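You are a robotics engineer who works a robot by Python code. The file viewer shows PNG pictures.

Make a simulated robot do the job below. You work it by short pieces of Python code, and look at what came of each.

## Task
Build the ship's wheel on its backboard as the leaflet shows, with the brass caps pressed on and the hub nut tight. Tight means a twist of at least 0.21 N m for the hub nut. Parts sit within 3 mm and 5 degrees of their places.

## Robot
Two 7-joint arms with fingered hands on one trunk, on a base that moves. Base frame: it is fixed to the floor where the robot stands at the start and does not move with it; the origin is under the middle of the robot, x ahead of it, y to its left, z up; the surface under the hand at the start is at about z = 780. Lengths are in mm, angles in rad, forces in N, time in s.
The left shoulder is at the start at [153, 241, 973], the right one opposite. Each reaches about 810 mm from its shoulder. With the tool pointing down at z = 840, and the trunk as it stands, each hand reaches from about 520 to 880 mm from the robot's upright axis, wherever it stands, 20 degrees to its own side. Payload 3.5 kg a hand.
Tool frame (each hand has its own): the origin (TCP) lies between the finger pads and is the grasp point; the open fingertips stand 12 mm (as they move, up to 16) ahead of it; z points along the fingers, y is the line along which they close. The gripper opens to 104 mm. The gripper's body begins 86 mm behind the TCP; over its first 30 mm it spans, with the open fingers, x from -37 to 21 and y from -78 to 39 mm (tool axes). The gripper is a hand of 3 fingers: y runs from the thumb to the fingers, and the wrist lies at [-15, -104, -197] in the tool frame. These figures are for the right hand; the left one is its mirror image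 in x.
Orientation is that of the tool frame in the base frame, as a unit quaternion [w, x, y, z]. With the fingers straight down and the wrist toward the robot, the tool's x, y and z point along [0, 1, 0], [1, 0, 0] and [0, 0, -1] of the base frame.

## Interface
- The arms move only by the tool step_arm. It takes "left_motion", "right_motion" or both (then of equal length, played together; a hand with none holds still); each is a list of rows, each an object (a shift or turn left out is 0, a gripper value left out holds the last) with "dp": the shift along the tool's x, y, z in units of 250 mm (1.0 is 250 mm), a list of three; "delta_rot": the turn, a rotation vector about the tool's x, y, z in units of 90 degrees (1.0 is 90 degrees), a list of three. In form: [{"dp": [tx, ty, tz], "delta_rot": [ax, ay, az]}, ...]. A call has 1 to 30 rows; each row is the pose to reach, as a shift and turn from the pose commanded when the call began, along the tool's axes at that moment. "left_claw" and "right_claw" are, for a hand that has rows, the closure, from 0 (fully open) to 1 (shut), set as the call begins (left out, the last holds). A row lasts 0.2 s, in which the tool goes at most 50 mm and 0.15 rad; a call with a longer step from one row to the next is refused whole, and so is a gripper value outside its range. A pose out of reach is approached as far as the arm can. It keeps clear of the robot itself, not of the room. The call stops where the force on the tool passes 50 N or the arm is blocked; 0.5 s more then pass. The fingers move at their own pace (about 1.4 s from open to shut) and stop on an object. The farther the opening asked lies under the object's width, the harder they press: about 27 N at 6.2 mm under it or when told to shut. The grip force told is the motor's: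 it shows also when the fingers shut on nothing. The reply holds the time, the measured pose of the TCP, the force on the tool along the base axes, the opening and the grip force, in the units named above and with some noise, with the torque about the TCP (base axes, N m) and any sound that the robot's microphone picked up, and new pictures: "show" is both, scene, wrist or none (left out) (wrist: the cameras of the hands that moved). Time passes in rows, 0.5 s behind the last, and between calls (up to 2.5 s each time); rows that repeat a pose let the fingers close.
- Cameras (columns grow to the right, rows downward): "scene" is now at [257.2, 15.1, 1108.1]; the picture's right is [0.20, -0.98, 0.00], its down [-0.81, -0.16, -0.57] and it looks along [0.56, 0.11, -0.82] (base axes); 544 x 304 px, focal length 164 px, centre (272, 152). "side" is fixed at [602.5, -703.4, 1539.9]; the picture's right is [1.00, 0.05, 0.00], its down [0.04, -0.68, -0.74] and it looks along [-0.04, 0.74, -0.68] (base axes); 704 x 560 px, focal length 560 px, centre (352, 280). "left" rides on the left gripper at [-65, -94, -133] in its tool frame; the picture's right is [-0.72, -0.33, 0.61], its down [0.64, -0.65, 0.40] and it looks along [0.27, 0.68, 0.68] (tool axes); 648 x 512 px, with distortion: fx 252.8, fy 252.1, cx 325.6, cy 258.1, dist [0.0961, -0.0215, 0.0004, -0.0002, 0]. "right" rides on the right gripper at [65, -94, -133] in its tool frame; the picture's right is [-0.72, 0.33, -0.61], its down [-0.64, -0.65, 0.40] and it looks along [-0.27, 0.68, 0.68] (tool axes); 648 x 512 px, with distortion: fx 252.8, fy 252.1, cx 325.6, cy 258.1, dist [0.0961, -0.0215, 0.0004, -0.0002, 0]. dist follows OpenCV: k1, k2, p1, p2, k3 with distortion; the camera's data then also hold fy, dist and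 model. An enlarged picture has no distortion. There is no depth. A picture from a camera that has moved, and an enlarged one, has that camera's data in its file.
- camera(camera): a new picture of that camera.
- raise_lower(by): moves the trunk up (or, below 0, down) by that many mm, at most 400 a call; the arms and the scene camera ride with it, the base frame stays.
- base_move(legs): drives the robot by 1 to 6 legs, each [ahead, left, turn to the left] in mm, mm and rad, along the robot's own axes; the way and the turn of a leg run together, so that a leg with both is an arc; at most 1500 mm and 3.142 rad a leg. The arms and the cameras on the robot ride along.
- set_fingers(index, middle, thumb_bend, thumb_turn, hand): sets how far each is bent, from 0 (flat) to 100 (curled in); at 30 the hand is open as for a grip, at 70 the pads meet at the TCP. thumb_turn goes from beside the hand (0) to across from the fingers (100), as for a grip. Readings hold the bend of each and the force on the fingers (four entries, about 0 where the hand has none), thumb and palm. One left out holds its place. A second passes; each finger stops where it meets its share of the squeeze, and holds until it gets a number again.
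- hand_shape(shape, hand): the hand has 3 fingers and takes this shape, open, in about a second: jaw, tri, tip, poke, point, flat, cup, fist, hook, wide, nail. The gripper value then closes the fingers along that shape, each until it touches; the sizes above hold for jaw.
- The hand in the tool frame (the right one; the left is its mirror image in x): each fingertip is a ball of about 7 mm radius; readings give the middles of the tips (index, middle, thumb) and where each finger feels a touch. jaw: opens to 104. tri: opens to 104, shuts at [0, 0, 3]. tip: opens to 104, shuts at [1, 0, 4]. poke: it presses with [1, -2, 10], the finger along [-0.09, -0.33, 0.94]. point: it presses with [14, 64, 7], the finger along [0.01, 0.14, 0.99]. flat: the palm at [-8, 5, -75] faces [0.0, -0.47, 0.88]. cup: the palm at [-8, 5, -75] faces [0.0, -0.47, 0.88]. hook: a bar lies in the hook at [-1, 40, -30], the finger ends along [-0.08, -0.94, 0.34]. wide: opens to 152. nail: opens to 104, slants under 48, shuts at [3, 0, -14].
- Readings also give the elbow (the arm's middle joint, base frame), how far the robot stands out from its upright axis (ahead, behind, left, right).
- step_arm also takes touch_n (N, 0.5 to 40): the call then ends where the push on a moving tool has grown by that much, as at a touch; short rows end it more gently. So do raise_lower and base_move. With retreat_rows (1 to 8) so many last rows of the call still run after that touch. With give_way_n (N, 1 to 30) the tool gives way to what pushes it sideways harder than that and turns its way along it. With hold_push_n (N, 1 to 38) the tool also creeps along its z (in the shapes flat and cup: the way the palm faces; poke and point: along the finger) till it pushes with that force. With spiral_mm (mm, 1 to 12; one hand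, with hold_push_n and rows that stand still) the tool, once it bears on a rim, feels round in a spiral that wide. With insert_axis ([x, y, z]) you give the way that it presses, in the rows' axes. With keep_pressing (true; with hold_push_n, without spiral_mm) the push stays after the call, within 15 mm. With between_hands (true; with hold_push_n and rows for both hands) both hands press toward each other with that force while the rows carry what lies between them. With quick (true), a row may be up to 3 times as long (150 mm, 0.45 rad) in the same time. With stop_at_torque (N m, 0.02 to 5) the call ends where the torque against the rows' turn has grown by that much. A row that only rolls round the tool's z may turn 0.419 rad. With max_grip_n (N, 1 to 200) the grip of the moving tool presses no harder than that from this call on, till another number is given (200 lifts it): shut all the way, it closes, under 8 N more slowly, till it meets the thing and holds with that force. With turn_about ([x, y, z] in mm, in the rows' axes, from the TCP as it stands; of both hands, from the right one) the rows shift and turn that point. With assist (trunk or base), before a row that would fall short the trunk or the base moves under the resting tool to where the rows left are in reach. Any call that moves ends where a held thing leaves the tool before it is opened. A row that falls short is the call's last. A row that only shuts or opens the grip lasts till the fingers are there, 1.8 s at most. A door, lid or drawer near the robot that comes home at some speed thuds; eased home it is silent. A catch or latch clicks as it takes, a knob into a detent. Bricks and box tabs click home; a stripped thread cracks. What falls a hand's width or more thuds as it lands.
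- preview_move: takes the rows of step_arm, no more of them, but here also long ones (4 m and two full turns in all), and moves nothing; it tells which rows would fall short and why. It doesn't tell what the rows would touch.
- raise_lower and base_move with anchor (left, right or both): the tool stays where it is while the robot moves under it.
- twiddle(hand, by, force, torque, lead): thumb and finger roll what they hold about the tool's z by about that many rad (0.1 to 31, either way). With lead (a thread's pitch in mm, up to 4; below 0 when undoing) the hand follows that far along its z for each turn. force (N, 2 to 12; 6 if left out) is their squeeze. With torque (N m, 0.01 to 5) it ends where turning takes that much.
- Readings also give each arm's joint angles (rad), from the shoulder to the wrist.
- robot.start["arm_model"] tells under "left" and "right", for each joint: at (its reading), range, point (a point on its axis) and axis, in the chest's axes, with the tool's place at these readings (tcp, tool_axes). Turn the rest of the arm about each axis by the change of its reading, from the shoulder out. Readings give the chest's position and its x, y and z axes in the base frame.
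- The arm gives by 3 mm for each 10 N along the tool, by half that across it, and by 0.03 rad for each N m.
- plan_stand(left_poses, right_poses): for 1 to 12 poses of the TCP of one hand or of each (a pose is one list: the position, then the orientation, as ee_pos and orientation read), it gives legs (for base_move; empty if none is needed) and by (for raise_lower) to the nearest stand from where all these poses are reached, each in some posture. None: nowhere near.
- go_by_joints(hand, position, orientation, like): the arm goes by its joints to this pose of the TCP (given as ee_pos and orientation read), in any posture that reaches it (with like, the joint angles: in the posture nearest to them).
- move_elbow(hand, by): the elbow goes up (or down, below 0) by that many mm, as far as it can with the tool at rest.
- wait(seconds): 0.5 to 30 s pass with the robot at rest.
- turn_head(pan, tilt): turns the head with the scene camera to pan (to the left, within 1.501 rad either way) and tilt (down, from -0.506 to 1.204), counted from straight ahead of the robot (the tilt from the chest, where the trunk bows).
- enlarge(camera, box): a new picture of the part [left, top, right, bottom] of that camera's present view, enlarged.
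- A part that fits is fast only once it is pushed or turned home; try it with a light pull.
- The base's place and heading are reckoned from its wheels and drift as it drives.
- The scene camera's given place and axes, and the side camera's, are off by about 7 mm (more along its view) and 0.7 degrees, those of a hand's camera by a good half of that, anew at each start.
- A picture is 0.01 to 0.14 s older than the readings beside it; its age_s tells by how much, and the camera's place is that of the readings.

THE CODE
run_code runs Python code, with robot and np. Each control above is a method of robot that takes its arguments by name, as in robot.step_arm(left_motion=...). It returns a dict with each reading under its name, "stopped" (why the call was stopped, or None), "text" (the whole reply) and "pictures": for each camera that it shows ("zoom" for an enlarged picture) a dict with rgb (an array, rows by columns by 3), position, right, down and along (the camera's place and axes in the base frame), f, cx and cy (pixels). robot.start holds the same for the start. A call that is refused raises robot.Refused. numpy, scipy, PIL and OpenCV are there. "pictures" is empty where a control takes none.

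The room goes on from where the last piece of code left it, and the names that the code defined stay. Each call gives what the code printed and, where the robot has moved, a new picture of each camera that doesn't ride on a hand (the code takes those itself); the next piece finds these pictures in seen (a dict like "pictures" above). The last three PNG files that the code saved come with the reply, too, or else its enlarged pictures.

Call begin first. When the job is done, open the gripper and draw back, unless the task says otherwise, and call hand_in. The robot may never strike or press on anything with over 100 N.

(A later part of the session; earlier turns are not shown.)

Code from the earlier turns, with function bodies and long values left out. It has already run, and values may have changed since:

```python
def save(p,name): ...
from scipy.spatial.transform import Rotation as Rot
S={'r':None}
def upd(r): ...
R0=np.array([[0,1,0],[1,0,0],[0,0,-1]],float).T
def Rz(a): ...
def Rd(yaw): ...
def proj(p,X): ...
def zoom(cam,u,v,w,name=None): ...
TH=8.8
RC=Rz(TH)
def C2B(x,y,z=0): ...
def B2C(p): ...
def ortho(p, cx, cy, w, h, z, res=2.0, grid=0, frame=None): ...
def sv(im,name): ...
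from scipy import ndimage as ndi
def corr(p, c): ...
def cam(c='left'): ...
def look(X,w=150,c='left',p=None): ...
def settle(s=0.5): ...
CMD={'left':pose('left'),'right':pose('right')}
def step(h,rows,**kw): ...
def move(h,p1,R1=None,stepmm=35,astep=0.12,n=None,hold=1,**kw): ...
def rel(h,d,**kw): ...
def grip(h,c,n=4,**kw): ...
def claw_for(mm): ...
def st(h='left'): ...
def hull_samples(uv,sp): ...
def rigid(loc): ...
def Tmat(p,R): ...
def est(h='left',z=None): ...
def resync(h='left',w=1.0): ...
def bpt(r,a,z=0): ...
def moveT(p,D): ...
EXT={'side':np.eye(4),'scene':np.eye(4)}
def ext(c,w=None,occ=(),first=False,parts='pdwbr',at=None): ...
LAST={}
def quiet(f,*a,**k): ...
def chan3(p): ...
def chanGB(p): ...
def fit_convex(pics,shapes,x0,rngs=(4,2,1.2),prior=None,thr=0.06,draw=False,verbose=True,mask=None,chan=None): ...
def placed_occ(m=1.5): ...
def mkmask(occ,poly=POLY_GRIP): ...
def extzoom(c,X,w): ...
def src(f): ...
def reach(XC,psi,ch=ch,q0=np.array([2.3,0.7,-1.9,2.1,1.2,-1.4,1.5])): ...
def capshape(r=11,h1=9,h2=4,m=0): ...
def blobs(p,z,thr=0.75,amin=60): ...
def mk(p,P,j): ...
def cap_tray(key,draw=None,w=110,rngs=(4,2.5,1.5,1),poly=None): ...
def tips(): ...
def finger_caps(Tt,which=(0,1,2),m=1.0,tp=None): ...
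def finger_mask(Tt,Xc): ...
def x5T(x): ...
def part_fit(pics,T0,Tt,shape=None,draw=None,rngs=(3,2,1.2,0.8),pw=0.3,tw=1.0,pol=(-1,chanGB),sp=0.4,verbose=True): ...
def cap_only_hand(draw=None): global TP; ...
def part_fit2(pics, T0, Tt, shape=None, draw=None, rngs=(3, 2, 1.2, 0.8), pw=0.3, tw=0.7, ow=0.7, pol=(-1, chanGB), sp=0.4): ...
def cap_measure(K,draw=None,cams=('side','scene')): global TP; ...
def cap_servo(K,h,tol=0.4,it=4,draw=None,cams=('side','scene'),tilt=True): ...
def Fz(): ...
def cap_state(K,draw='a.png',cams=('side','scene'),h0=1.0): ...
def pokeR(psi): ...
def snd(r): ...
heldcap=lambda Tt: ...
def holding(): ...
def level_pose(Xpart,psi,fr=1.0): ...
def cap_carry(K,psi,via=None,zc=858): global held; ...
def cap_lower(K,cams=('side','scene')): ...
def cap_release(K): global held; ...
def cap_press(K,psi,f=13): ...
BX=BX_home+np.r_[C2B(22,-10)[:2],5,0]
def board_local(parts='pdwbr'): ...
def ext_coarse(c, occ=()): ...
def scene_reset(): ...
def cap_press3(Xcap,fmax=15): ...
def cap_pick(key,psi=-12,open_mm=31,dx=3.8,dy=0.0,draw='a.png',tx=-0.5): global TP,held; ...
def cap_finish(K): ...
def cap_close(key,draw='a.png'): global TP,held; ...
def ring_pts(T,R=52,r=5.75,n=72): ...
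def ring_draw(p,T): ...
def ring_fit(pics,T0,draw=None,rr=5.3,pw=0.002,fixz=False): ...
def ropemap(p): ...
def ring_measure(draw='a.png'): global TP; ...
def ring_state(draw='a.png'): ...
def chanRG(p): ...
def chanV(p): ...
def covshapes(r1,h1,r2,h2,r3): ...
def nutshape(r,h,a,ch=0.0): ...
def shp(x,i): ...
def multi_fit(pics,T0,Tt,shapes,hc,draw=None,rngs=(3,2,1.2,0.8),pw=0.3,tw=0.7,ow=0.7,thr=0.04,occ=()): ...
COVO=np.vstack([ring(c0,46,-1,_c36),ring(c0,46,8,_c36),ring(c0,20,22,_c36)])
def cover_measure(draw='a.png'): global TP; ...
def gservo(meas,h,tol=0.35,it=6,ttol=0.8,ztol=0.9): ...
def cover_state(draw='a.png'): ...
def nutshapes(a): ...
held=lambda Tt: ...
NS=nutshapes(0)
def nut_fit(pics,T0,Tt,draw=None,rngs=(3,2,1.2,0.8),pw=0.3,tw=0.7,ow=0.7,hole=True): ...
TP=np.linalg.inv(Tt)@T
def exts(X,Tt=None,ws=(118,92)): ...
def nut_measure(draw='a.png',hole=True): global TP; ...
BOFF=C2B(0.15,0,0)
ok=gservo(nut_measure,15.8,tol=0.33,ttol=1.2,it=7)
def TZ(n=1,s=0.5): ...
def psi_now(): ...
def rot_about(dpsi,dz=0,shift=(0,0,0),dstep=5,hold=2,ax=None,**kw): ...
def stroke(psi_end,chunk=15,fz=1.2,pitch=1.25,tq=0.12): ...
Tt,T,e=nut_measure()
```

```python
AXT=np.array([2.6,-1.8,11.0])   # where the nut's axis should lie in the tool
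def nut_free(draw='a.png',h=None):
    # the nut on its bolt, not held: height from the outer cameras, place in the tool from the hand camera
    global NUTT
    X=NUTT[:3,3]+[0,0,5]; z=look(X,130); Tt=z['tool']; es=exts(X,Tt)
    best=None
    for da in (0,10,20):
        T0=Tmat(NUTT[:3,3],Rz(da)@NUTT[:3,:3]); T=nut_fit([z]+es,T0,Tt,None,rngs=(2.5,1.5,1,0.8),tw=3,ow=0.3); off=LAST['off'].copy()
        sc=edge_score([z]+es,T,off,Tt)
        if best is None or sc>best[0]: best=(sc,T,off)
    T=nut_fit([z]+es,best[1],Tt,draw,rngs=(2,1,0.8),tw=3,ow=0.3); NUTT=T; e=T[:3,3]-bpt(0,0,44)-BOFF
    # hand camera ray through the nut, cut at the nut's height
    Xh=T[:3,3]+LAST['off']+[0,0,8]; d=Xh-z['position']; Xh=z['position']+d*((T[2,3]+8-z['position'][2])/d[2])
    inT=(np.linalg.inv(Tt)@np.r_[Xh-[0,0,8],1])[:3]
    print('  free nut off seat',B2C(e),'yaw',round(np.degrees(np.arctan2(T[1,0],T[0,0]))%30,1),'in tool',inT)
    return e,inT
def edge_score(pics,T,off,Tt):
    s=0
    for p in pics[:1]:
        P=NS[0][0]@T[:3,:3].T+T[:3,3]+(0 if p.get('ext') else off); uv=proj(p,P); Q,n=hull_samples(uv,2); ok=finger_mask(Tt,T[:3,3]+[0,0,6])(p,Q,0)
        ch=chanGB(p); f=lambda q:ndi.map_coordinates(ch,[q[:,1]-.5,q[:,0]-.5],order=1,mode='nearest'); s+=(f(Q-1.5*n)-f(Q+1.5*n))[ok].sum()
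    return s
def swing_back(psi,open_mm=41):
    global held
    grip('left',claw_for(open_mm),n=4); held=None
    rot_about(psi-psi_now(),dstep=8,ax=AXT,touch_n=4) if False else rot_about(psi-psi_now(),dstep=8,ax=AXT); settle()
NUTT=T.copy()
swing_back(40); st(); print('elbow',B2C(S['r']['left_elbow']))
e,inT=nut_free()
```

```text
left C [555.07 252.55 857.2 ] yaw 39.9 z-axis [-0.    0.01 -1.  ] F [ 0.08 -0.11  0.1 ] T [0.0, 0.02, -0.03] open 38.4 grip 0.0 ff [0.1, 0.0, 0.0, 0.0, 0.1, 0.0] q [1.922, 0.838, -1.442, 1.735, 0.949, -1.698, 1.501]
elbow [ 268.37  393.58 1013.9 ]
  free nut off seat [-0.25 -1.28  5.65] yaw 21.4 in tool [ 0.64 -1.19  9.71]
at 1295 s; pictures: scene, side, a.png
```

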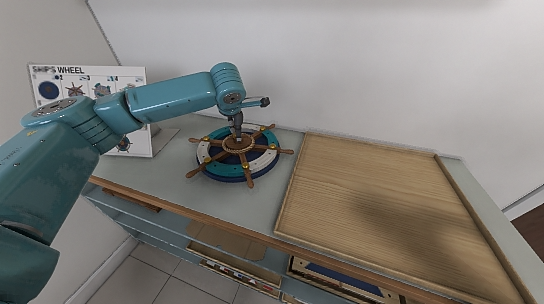

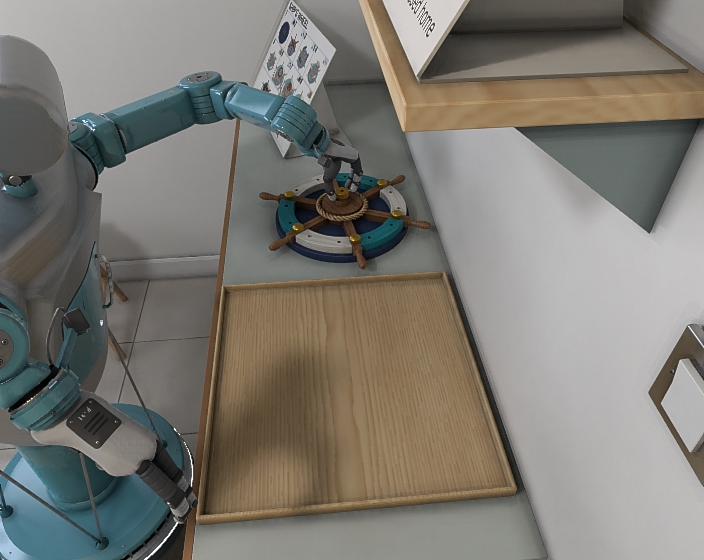

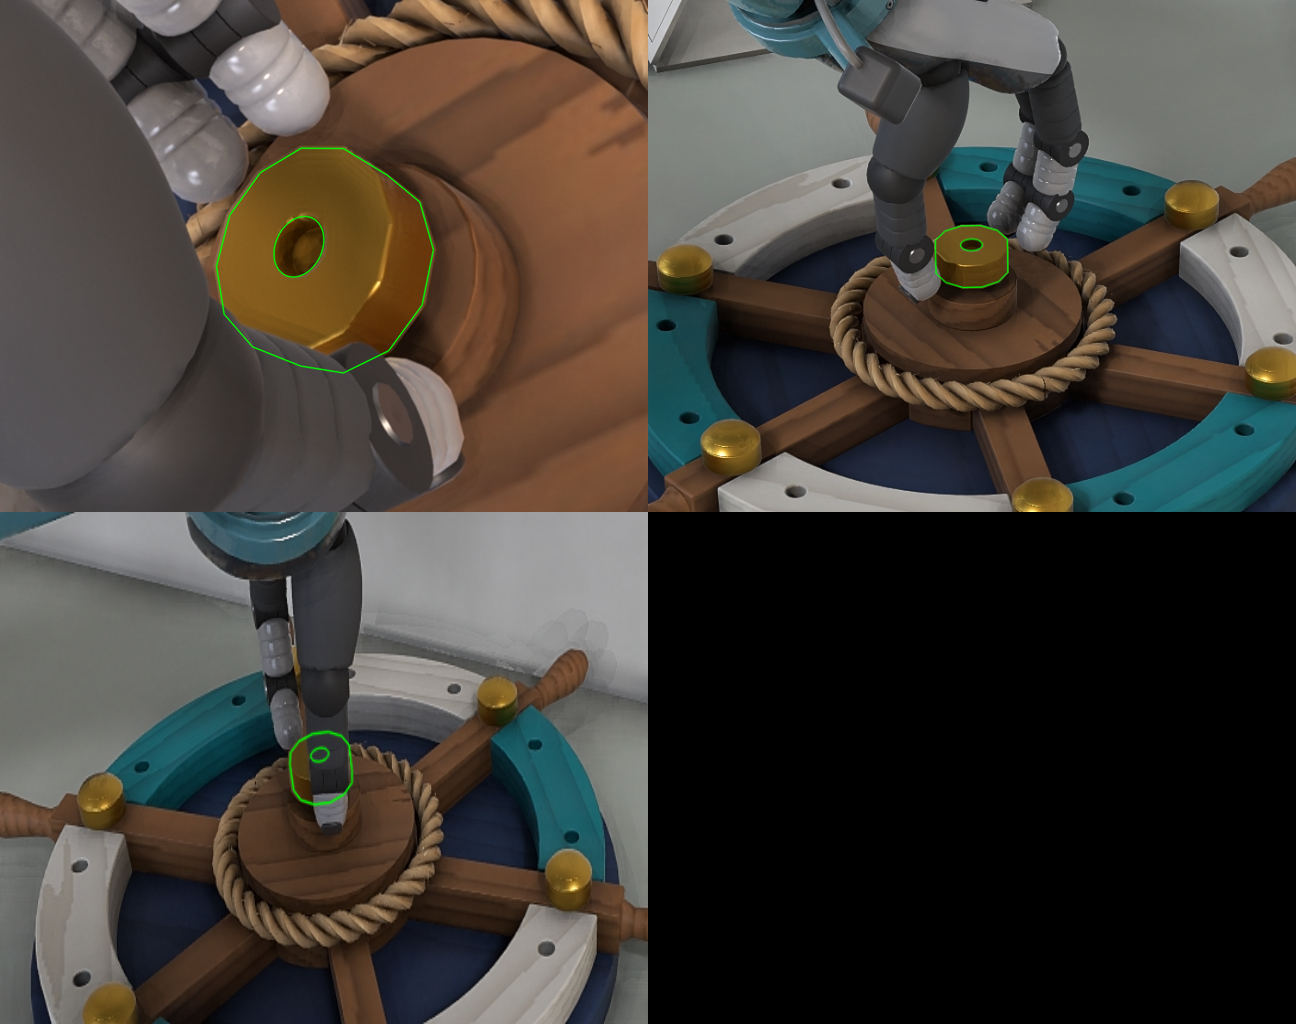

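```python
NH={'h':4.5,'a':21.4}
def nut_h(draw=None):
    Tt=Tmat(*est()); quiet(ext,'side',occ=[COVO+bpt(0,0,23.2)],parts='pr'); X=bpt(0,0,44)+BOFF; z=extzoom('side',X+[0,0,8],60); best=None
    side=np.cross([0,0,1.],X-z['position']); side/=np.linalg.norm(side)
    def shp(x,i): return [(P@Rz(np.degrees(x[1]/14)).T+X+[0,0,x[0]]+side*x[2],a,b) for P,a,b in NS[:1]]
    x,ims=fit_convex([z],shp,[NH['h'],np.radians(NH['a'])*14,0],rngs=(2.5,1.5,1,0.8),mask=finger_mask(Tt,X+[0,0,8]),draw=bool(draw),verbose=False,thr=0.04)
    if draw: sv(ims[0],draw)
    NH['h']=x[0]; NH['a']=np.degrees(x[1]/14)%30; print('  nut height',round(x[0],2),'side',round(x[2],2)); return x[0]
def nut_in_tool(draw=None):
    X=bpt(0,0,44+NH['h'])+BOFF; z=look(X+[0,0,5],130); Tt=z['tool']; best=None
    for a in (0,10,20):
        def shp(x,i): return [(P@Rz(np.degrees(x[2]/14)).T+[x[0],x[1],X[2]],a_,b) for P,a_,b in NS[:1]]
        x,_=fit_convex([z],shp,[X[0],X[1],np.radians(a)*14],rngs=(4,2.5,1.5,1,0.8),mask=finger_mask(Tt,X+[0,0,6]),verbose=False,thr=0.04)
        T=Tmat([x[0],x[1],X[2]],Rz(np.degrees(x[2]/14))); sc=edge_score([z],T,0,Tt)
        if best is None or sc>best[0]: best=(sc,T)
    T=best[1]; NH['a']=np.degrees(np.arctan2(T[1,0],T[0,0]))%30; inT=(np.linalg.inv(Tt)@T)[:3,3]; print('  nut in tool',inT,'yaw',round(NH['a'],1)); return inT
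def regrip(g=10,zt=None):
    global TP,held
    for i in range(2):
        inT=nut_in_tool(); zt_=min(11.0,max(11.0,853.7-843-NH['h'])) if zt is None else zt
        zt_=max(10.6,853.6-(BX[3]+44+NH['h'])) if zt is None else zt
        d=inT-np.array([AXT[0],AXT[1],zt_])
        if np.hypot(*d[:2])<0.8 and abs(d[2])<0.8: break
        move('left',CMD['left'][0]+CMD['left'][1]@d*0.8,hold=1); settle()
    r=grip('left',1.0,n=5,max_grip_n=g); TP=Tmat(AXT,R0.T); F=TZ(); print('  gripped F',F,S['r']['left_finger forces']); 
def stroke(psi_end,chunk=10,fz=1.0,pitch=1.25,tq=0.12,verbose=False):
    F=np.array(S['r'].get('left_mean force',S['r']['left_wrist_force'])); log=[]; ok=True
    while psi_now()>psi_end+0.5:
        d=max(-chunk,psi_end-psi_now())
        sh=np.clip(np.r_[F[:2]*0.2,(F[2]-fz)*0.2],-0.8,0.8)
        r=rot_about(d,dz=pitch*d/360,shift=sh,stop_at_torque=tq); F=np.array(r.get('left_mean force',r['left_wrist_force']))
        log.append([psi_now(),*B2C(F),r['left_torque'][2]])
        if r['stopped'] or np.hypot(*F[:2])>5 or r['left_torque'][2]>tq: ok=False; break
    log=np.array(log)
    if verbose or not ok: print(log)
    else: print('  stroke: max side %.1f'%np.hypot(log[:,1],log[:,2]).max(),'Fz %.1f..%.1f'%(log[:,3].min(),log[:,3].max()),'Tz',log[:,4])
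    return ok
nut_h(); regrip(); ok=stroke(-70,verbose=True)
if ok: swing_back(40); nut_h('a.png'); nut_in_tool()
```

```text
nut height 4.81 side 0.17
  nut in tool [ 1.   -0.44 10.56] yaw 22.2
  nut in tool [ 2.55 -2.18 10.31] yaw 22.4
  gripped F [1.64 0.95 0.05 0.  ] [7.0, 2.0, 0.0, 0.1, 6.7, 0.1]
[[ 30.     1.38  -0.35   0.06   0.05]
 [ 20.     1.84  -0.36   0.22   0.03]
 [ 10.     0.19  -0.77   0.15   0.03]
 [  0.    -0.47  -0.94   0.57   0.  ]
 [-10.    -0.83  -3.35   0.63   0.02]
 [-20.    -0.85  -2.31   0.51   0.03]
 [-30.    -1.21  -1.78   0.43   0.02]
 [-40.    -4.29  -2.49   0.25   0.04]
 [-50.    -2.77  -1.07   0.16   0.05]
 [-60.    -2.16  -0.51   0.13   0.06]
 [-70.    -4.17   0.75   0.33   0.04]]
  nut height 4.48 side 0.2
  nut in tool [2.91 0.19 8.76] yaw 17.5
at 1315 s; pictures: scene, side, a.png
```

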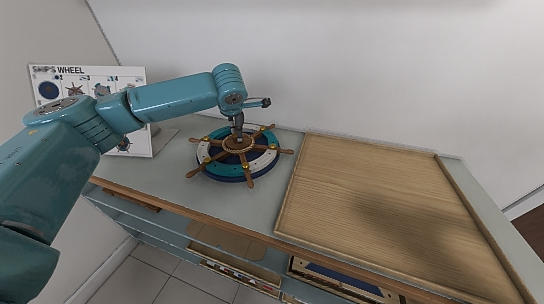

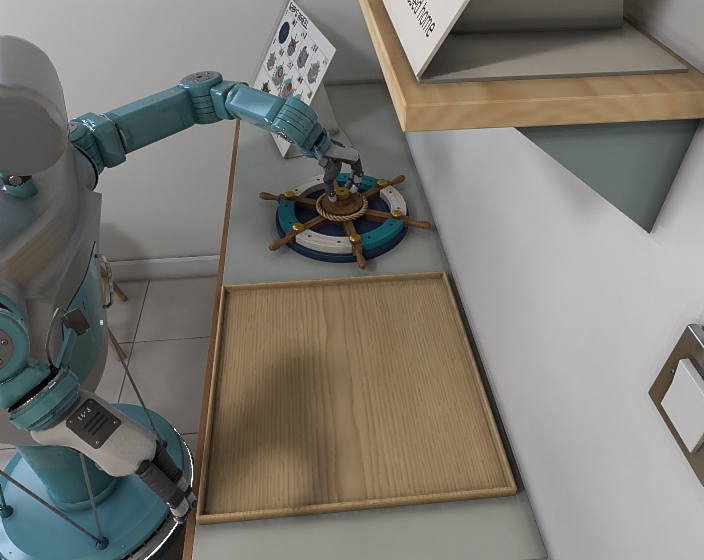

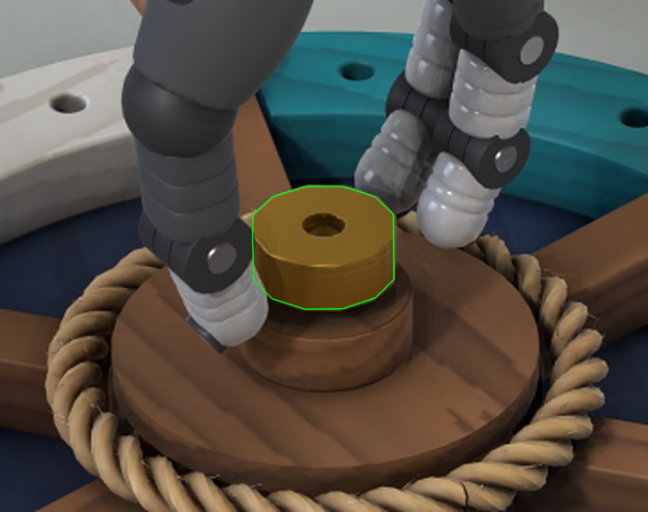

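```python
rot_about(-10-psi_now(),dstep=8,ax=AXT); rel('left',[0,0,20]); upd(robot.hand_shape(shape='tip',hand='left')); grip('left',claw_for(40),n=6); rel('left',[0,0,-19],stepmm=5); settle(); tips()
def centre(tgt):
    for i in range(3):
        inT=nut_in_tool(); d=inT-np.array(tgt)
        if np.hypot(*d[:2])<0.6 and abs(d[2])<0.7: break
        move('left',CMD['left'][0]+CMD['left'][1]@d*0.75,hold=1); settle()
centre([0.3,-0.8,9.3]); st()
r=upd(robot.twiddle(hand='left',by=3.14,force=6,torque=0.1,lead=1.25)); snd(r); print(r['stopped']); print(r['text'][:700])
settle(); resync('left'); st(); tips(); nut_h('a.png'); nut_in_tool()
```

```text
tips [[0.3, 27.2, 3.8], [8.7, -3.7, -47.5], [-0.2, -27.7, 2.9]] touch None
  nut in tool [ 5.46 -1.62  9.26] yaw 17.1
  nut in tool [ 1.36 -0.11  9.57] yaw 16.8
  nut in tool [ 0.79 -1.18  9.31] yaw 17.0
left C [553.13 252.45 856.7 ] yaw -10.1 z-axis [ 0.01  0.   -1.  ] F [-0.97 -0.36 -0.1 ] T [0.0, 0.0, -0.01] open 40.0 grip 0.1 ff [0.1, 0.0, 0.0, 0.0, 0.1, 0.0] q [1.902, 1.059, -1.41, 1.749, 1.258, -1.159, 0.557]
None
time_s: 1342.2
left_ee_pos: [508.0, 334.0, 856.8]
left_orientation: [0.001, 0.715, 0.699, 0.005]
left_wrist_force: [0.2, -0.5, 0.0]
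left_mean force: [0.38, -0.07, -0.12]
left_torque: [0.01, 0.0, 0.01]
left_opening: 35.4
left_gripper_force: 0.0
left_shape: tip
left_bend: [57.0, 95.0, 56.0, 100.0]
left_finger forces: [0.0, 0.0, 0.0, 0.1, 0.1, 0.1]
left_fingertips: [[-0.8, 22.4, 3.6], [9.3, -3.6, -50.9], [1.0, -25.1, 3.3]]
left_joint angles: [1.902, 1.059, -1.41, 1.749, 1.257, -1.159, 0.557]
left_elbow: [152.4, 464.1, 1008.5]
right_ee_pos: [358.5, -402.9, 951.2]
right_orientation: [0.0, 0.825, 0.565, 0.001]
right_wrist_force: [0.7, 0.5, -0.6]
right_mean force: [0.01, 0.02, 0.07]
right_torque: [
left C [553.1  252.25 856.8 ] yaw -10.1 z-axis [ 0.01  0.01 -1.  ] F [ 0.07 -0.21  0.7 ] T [-0.01, 0.03, -0.01] open 35.3 grip 0.1 ff [0.0, 0.0, 0.0, 0.0, 0.0, 0.0] q [1.902, 1.059, -1.41, 1.749, 1.257, -1.159, 0.557]
  tips [[0.5, 23.2, 3.9], [9.3, -4.7, -47.0], [0.0, -24.6, 2.9]] touch None
  nut height 3.72 side 0.06
  nut in tool [-0.   -0.72 10.07] yaw 6.6
at 1343 s; pictures: scene, side, a.png
```

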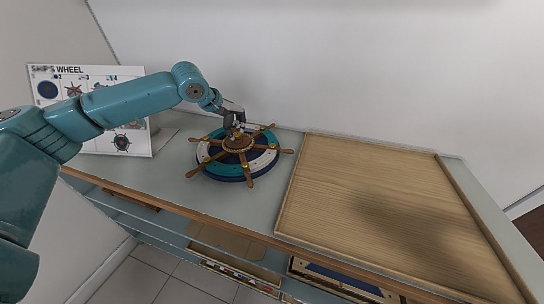

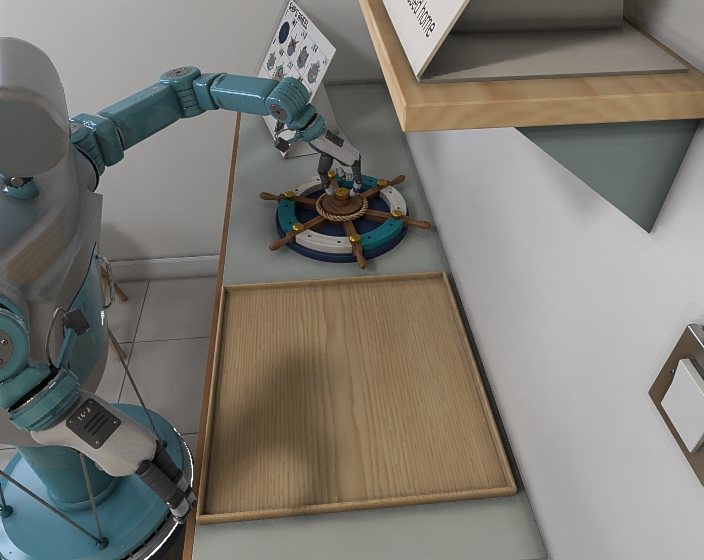

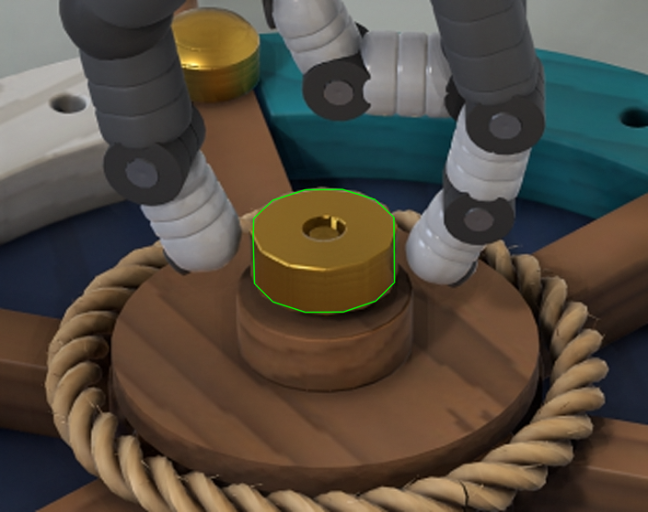

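```python
def tw(by,force=6,torque=0.1,lead=1.25):
    r=robot.twiddle(hand='left',by=by,force=force,torque=torque,lead=lead); upd(r); snd(r)
    print('stopped',r['stopped'],{k:v for k,v in r.items() if not k.startswith(('left_','right_','pictures','text','chest','head','trunk','robot','stands','stopped'))},[l for l in r['text'].split('\n') if ':' not in l or 'roll' in l])
    settle(); resync('left'); st(); return r
for i in range(2):
    centre([0.2,-0.8,9.6])
    r=tw(6.28); h=nut_h('a.png')
    if r['stopped']: break
a=ext('side',parts='pr')
```

```text
nut in tool [-0.01 -0.71 10.07] yaw 6.6
stopped None {'time_s': 1367.4, 'fingers rolled': 6.248, 'strokes': 11} ['fingers rolled: 6.248']
left C [553.49 254.11 856.1 ] yaw -10.1 z-axis [ 0.01  0.01 -1.  ] F [0.37 0.45 0.1 ] T [0.01, 0.0, -0.01] open 33.4 grip 0.1 ff [0.0, 0.1, 0.0, 0.1, 0.0, 0.0] q [1.901, 1.059, -1.41, 1.749, 1.257, -1.157, 0.559]
  nut height 2.17 side 0.1
  nut in tool [ 0.18 -0.33 11.23] yaw 17.9
  nut in tool [ 0.28 -0.34  9.9 ] yaw 17.8
stopped None {'time_s': 1393.6, 'fingers rolled': 6.248, 'strokes': 11} ['fingers rolled: 6.248']
left C [553.06 252.66 852.9 ] yaw -10.1 z-axis [ 0.01  0.01 -1.  ] F [-1.02 -0.04 -0.8 ] T [0.01, 0.01, 0.01] open 32.7 grip 0.1 ff [0.1, 0.0, 0.0, 0.1, 0.0, 0.0] q [1.895, 1.061, -1.412, 1.751, 1.251, -1.152, 0.56]
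  nut height 0.64 side 0.09
fit n 525 median |e| 0.19 inl 0.90
  side corr [-0.03 -0.03  0.04] 0.01 [-0.   -0.01]
at 1394 s; pictures: scene, side, a.png
```

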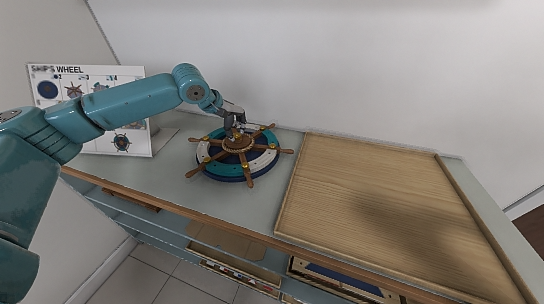

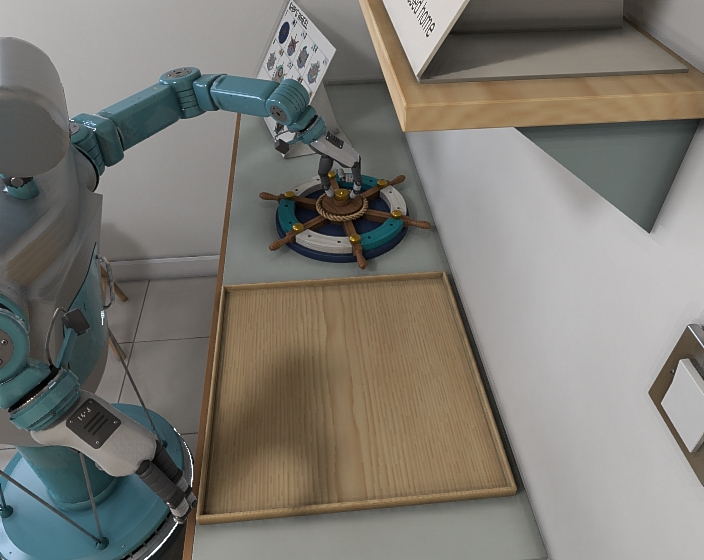

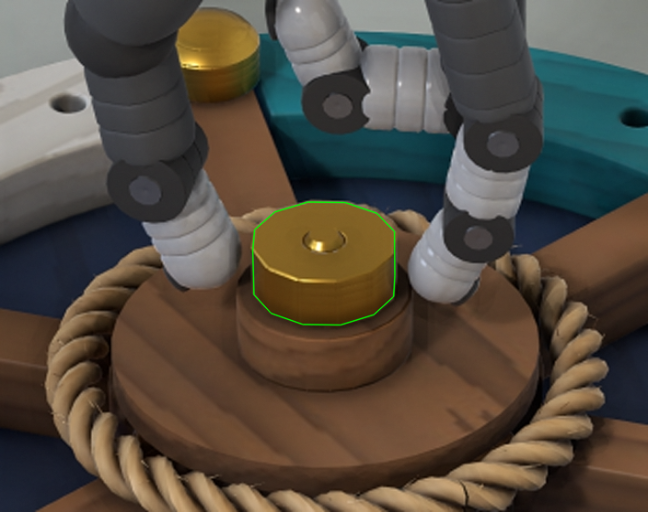

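```python
centre([0.2,-0.7,9.8])
r=tw(6.28,lead=0.6); h=nut_h('a.png'); nut_in_tool()
```

```text
nut in tool [ 0.15 -0.45  9.61] yaw 14.9
stopped the twist at the wrist rose to the torque asked for {'time_s': 1430.5, 'fingers rolled': 5.934, 'strokes': 11} ['fingers rolled: 5.934']
left C [554.03 254.33 854.6 ] yaw -35.0 z-axis [ 0.    0.01 -1.  ] F [0.21 0.68 0.  ] T [-0.01, -0.02, -0.03] open 30.3 grip 0.1 ff [0.0, 0.0, 0.0, 0.0, 0.1, 0.1] q [1.836, 1.042, -1.321, 1.567, 1.588, -1.114, -0.108]
  nut height -0.11 side 0.1
  nut in tool [-1.35 -0.59 11.25] yaw 2.1
at 1431 s; pictures: scene, side, a.png
```

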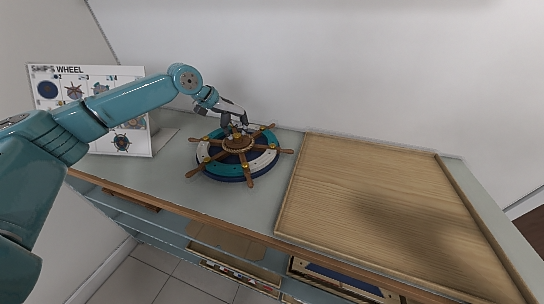

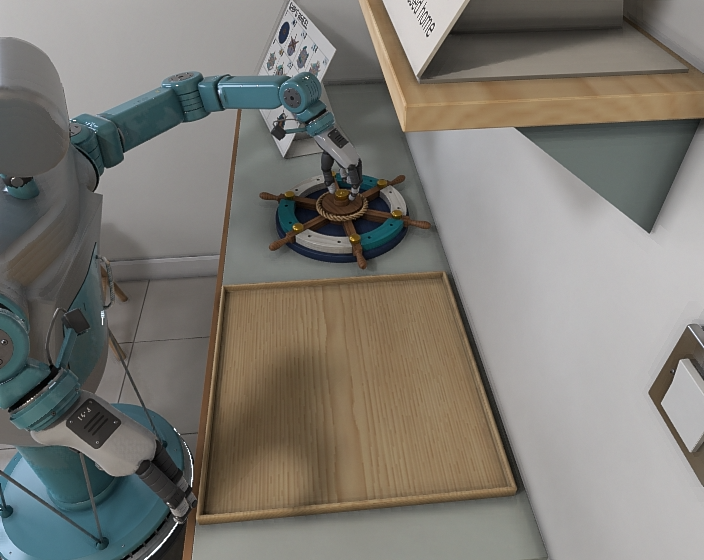

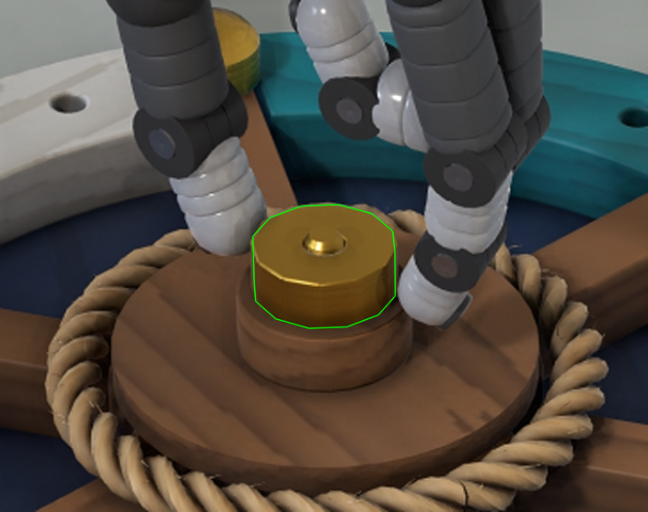

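```python
grip('left',claw_for(42),n=3); rel('left',[0,0,22],stepmm=8); upd(robot.hand_shape(shape='jaw',hand='left')); grip('left',claw_for(41),n=6)
Xn=bpt(0,0,44+NH['h'])+BOFF; R=Rd(TH+8); G=Xn-R@np.array([AXT[0],AXT[1],11.4])
move('left',G+[0,0,20],R); move('left',G,R,stepmm=5,hold=2); settle()
nut_h(); centre([2.4,-1.6,11.4]); st()
def board_turn():
    p=moveT(robot.camera(camera='side')['pictures']['side'],EXT['side']); u,v=proj(p,bpt(0,0,15))[0]
    z=moveT(corr(zoom('side',u,v,170),np.zeros(6)),EXT['side']); m=mkmask([COVO+bpt(0,0,23.2)]+placed_occ(),None)
    x,_=fit_convex([z],rigid(board_local('pr')),BX,rngs=(8,5,2.5,1.5),thr=0.04,mask=m,prior=lambda y:np.r_[(y[3]-BX[3])*10],verbose=False)
    return np.r_[B2C([*(x-BX)[:2],0])[:2],x[2]-BX[2]]
T0=TZ(8); print('zero',T0,board_turn())
grip('left',1.0,n=6,max_grip_n=18); TP=Tmat([3.6,-2.7,11.4],R0.T); F=TZ(4); print('gripped',F); st(); tips(); nut_in_tool(); save(look(Xn+[0,0,5],130),'a.png')
```

```text
nut height -0.12 side 0.07
  nut in tool [ 2.79 -1.67 10.53] yaw 1.9
  nut in tool [ 2.81 -1.76 11.51] yaw 1.5
left C [555.66 251.15 853.9 ] yaw 7.8 z-axis [ 0. -0. -1.] F [-0.31 -0.05  0.1 ] T [0.0, -0.01, -0.04] open 41.0 grip 0.2 ff [0.0, 0.1, 0.0, 0.0, 0.0, 0.0] q [1.901, 1.002, -1.41, 1.792, 1.08, -1.326, 0.951]
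zero [ 0.15  0.1   0.   -0.01] [-0.02 -0.    0.01]
gripped [ 0.27 -1.28 -0.16  0.04]
left C [555.83 250.92 853.6 ] yaw 7.9 z-axis [ 0. -0. -1.] F [ 0.88 -0.84 -0.2 ] T [0.03, 0.0, 0.08] open 20.1 grip 18.4 ff [9.4, 5.9, 0.1, 0.0, 15.2, 0.0] q [1.899, 1.002, -1.41, 1.792, 1.079, -1.326, 0.955]
  tips [[-7.0, 13.4, 4.3], [10.7, 15.3, 4.7], [-0.8, -20.6, 2.0]] touch [[-5.3, 10.4, 3.8], [9.6, 11.2, 4.4], [0.8, -15.6, 2.6]]
  nut in tool [ 3.03 -2.06 11.01] yaw 2.7
at 1450 s; pictures: scene, side, a.png
```

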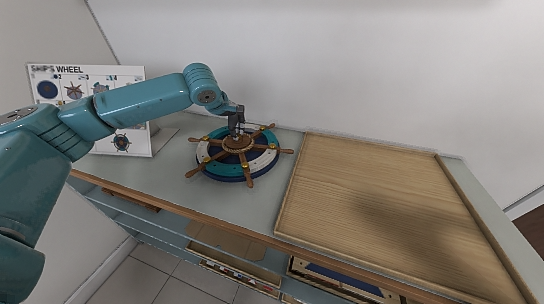

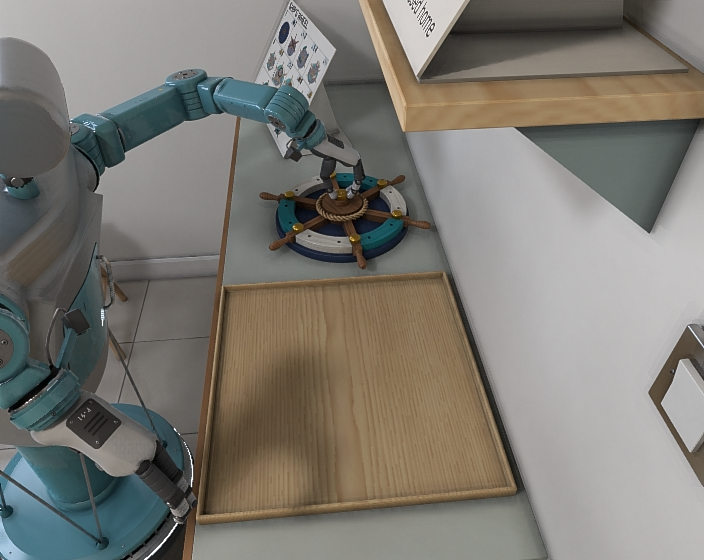

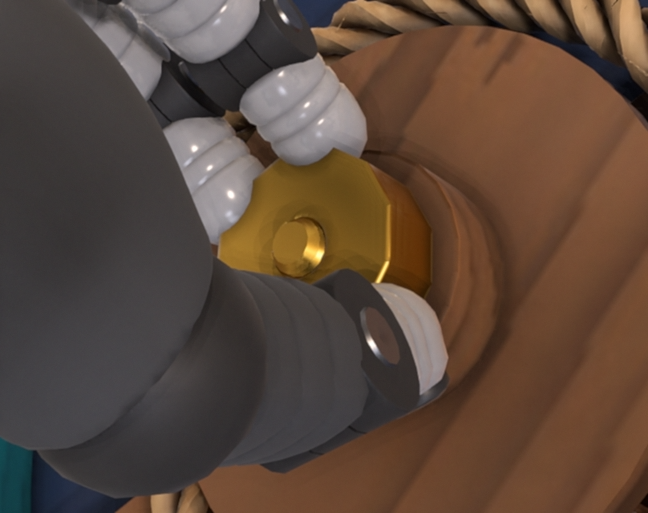

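```python
def tighten(target,nmax=14,dstep=3):
    F=TZ(2)
    for i in range(nmax):
        sh=RC@np.clip(np.r_[F[:2]*0.15,(F[2]-1.0)*0.15],-0.5,0.5)
        r=rot_about(-dstep,shift=sh,dstep=1.5); F=TZ(5); quiet(nut_in_tool); b=board_turn()
        print('psi %.1f'%psi_now(),'F',F[:3],'Tz %.3f'%F[3],'nut yaw %.1f'%NH['a'],'board',b,'ff',[S['r']['left_finger forces'][i] for i in(0,1,4)])
        if F[3]>target or abs(b[2])>1.5 or r['stopped'] or not holding(): break
    return F
F=tighten(0.265); tips(); save(look(Xn+[0,0,5],130),'a.png')
```

```text
psi 5.0 F [-0.36 -0.14 -0.07] Tz 0.144 nut yaw 2.1 board [ 0.01 -0.02  0.01] ff [9.0, 7.9, 17.1]
psi 2.0 F [-0.72 -0.73  0.12] Tz 0.182 nut yaw 0.7 board [ 0.02  0.   -0.  ] ff [9.0, 8.4, 18.3]
psi -1.0 F [-0.57 -0.91  0.05] Tz 0.200 nut yaw 27.0 board [ 0.02  0.03 -0.  ] ff [8.7, 8.6, 17.7]
psi -4.0 F [-0.56 -1.51  0.07] Tz 0.216 nut yaw 24.5 board [ 0.03  0.01 -0.02] ff [9.0, 8.7, 18.1]
psi -7.0 F [2.4  0.65 0.03] Tz 0.210 nut yaw 21.7 board [ 0.    0.03 -0.02] ff [9.8, 10.1, 17.2]
psi -10.0 F [-0.48 -0.72 -0.02] Tz 0.238 nut yaw 20.1 board [-0.    0.04 -0.04] ff [8.9, 9.2, 18.5]
psi -13.0 F [-0.1  -2.05  1.76] Tz 0.208 nut yaw 17.6 board [ 0.02  0.07 -0.03] ff [10.6, 10.8, 18.9]
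psi -16.0 F [-0.24 -1.73  1.88] Tz 0.224 nut yaw 12.7 board [ 0.04  0.08 -0.05] ff [8.9, 10.5, 18.7]
psi -19.0 F [ 0.17 -3.14  0.88] Tz 0.176 nut yaw 8.7 board [ 0.01  0.12 -0.06] ff [9.0, 10.5, 17.8]
psi -22.0 F [-0.03  0.27  0.27] Tz 0.234 nut yaw 8.8 board [ 0.04  0.11 -0.06] ff [8.9, 10.0, 17.6]
psi -25.0 F [-0.07 -0.37  0.59] Tz 0.232 nut yaw 8.6 board [ 0.01  0.13 -0.08] ff [8.3, 12.4, 18.6]
psi -28.0 F [-0.78 -0.9   1.93] Tz 0.306 nut yaw 7.4 board [ 0.03  0.12 -0.07] ff [7.7, 14.5, 19.9]
  tips [[-6.4, 13.2, 3.6], [11.5, 16.2, 4.6], [-0.3, -20.1, 2.3]] touch [[-2.7, 10.5, 3.7], [7.4, 12.6, 4.0], [1.7, -16.5, 3.4]]
at 1492 s; pictures: scene, side, a.png
```

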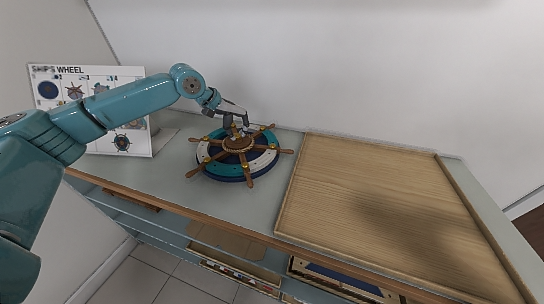

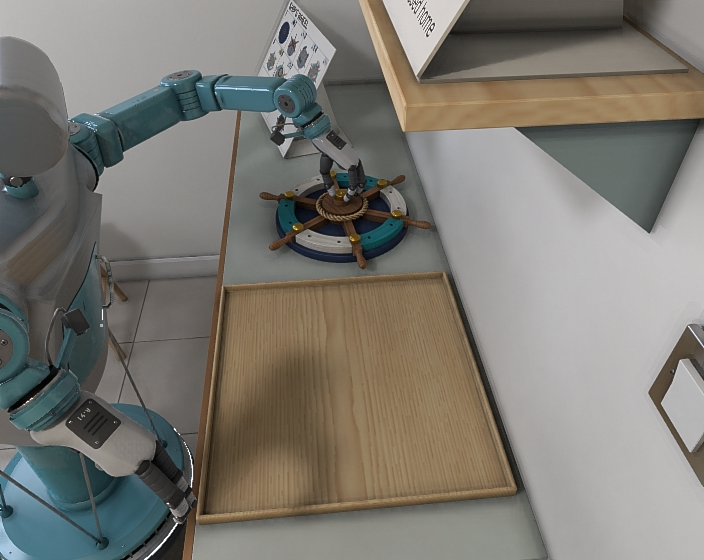

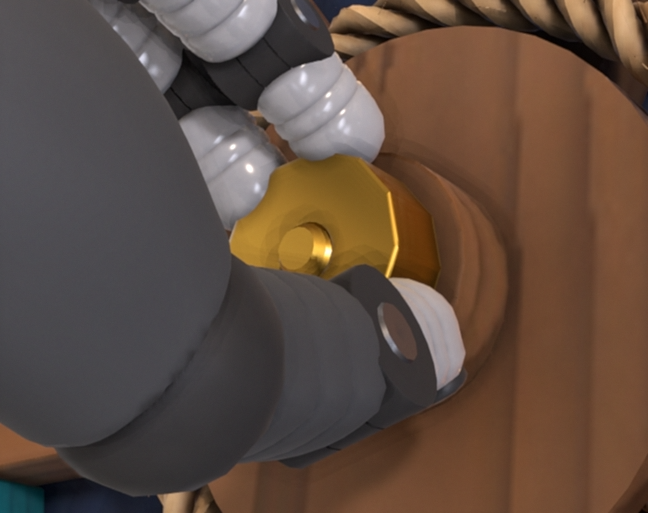

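```python
for i in range(3):
    F=TZ(6); quiet(nut_in_tool); print(F[:3],'Tz %.3f'%F[3],'nut yaw %.1f'%NH['a'],board_turn(),S['r'].get('left_touch'))
```

```text
[-0.91 -1.28  1.82] Tz 0.293 nut yaw 7.6 [ 0.04  0.14 -0.08] [[-3.1, 11.5, 3.9], [7.5, 13.2, 4.1], [2.0, -15.6, 2.0]]
[-1.54 -1.2   1.94] Tz 0.320 nut yaw 7.8 [ 0.05  0.15 -0.09] [[-2.4, 10.6, 3.4], [7.6, 12.9, 3.5], [2.2, -16.1, 2.2]]
[-1.39 -1.18  2.01] Tz 0.318 nut yaw 7.9 [ 0.06  0.17 -0.09] [[-3.3, 10.9, 3.7], [8.1, 12.6, 3.5], [1.7, -16.2, 1.8]]
at 1501 s; pictures: scene, side, 4193_zoom.png, 4201_zoom.png, 4203_zoom.png
```

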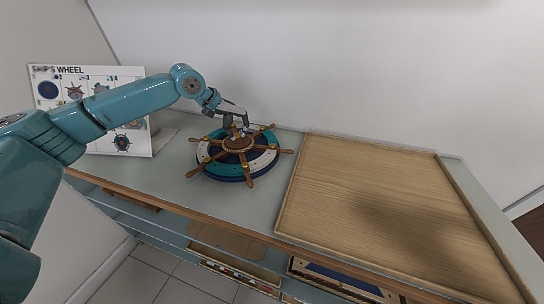

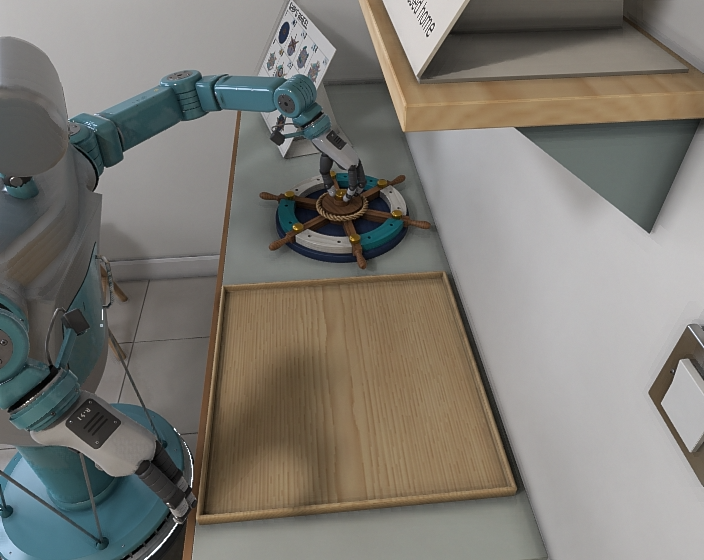

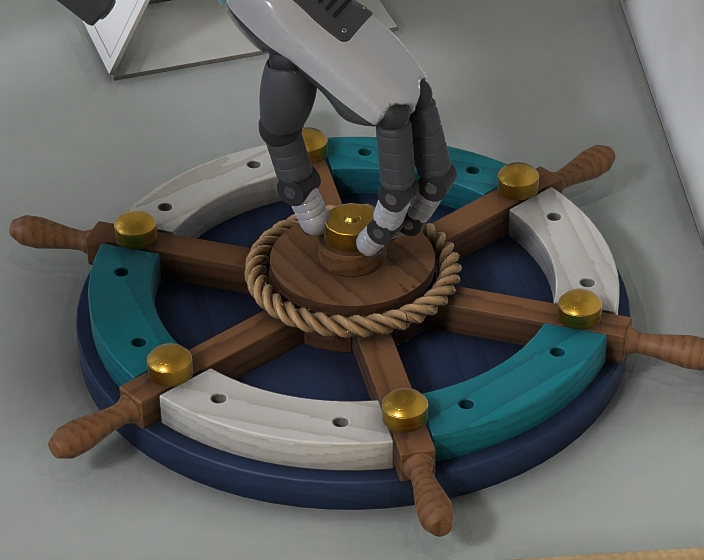

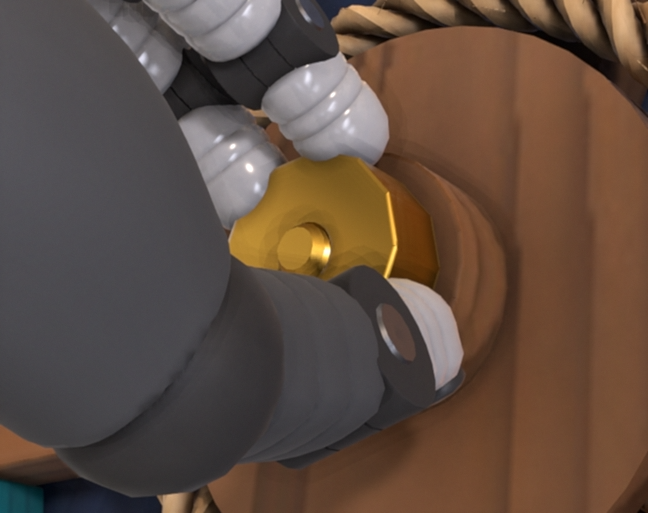

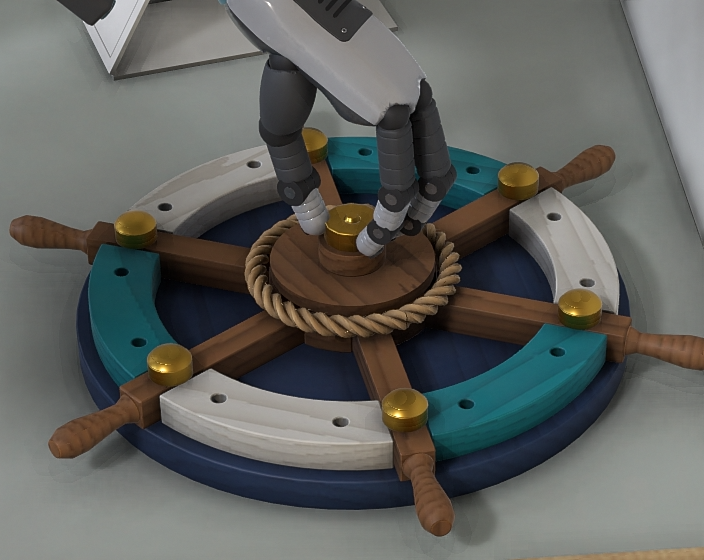

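```python
r=grip('left',claw_for(44),n=6); snd(r); held=None; settle(); nut_in_tool(); 
rel('left',[0,0,15],stepmm=5,hold=0); rel('left',[0,0,40]); nut_h()
R=Rd(TH-10); G=bpt(0,0)-R@np.array([-65,-94,0])+C2B(-55,-35); G[2]=985
move('left',G,R); settle(); st()
p=cam(); hc=B2C(bpt(0,0)); z=look(bpt(0,0,20),420,p=p)
sv(ortho(z,hc[0],hc[1],420,420,BX[3]+18,res=2.2),'a.png')
z=look(bpt(0,0,24),130,p=p); sv(ortho(z,hc[0],hc[1],140,140,BX[3]+27,res=5),'b.png')
```

```text
nut in tool [ 5.15 -2.07 10.08] yaw 7.9
  nut height -0.12 side 0.09
left C [601.86 265.85 983.8 ] yaw -9.9 z-axis [ 0.  0. -1.] F [ 0.55 -0.39  0.3 ] T [-0.02, -0.02, -0.01] open 45.2 grip 0.1 ff [0.1, 0.0, 0.0, 0.0, 0.1, 0.0] q [2.133, 0.833, -1.326, 1.3, 1.419, -1.384, 0.295]
at 1508 s; pictures: scene, side, a.png, b.png
```

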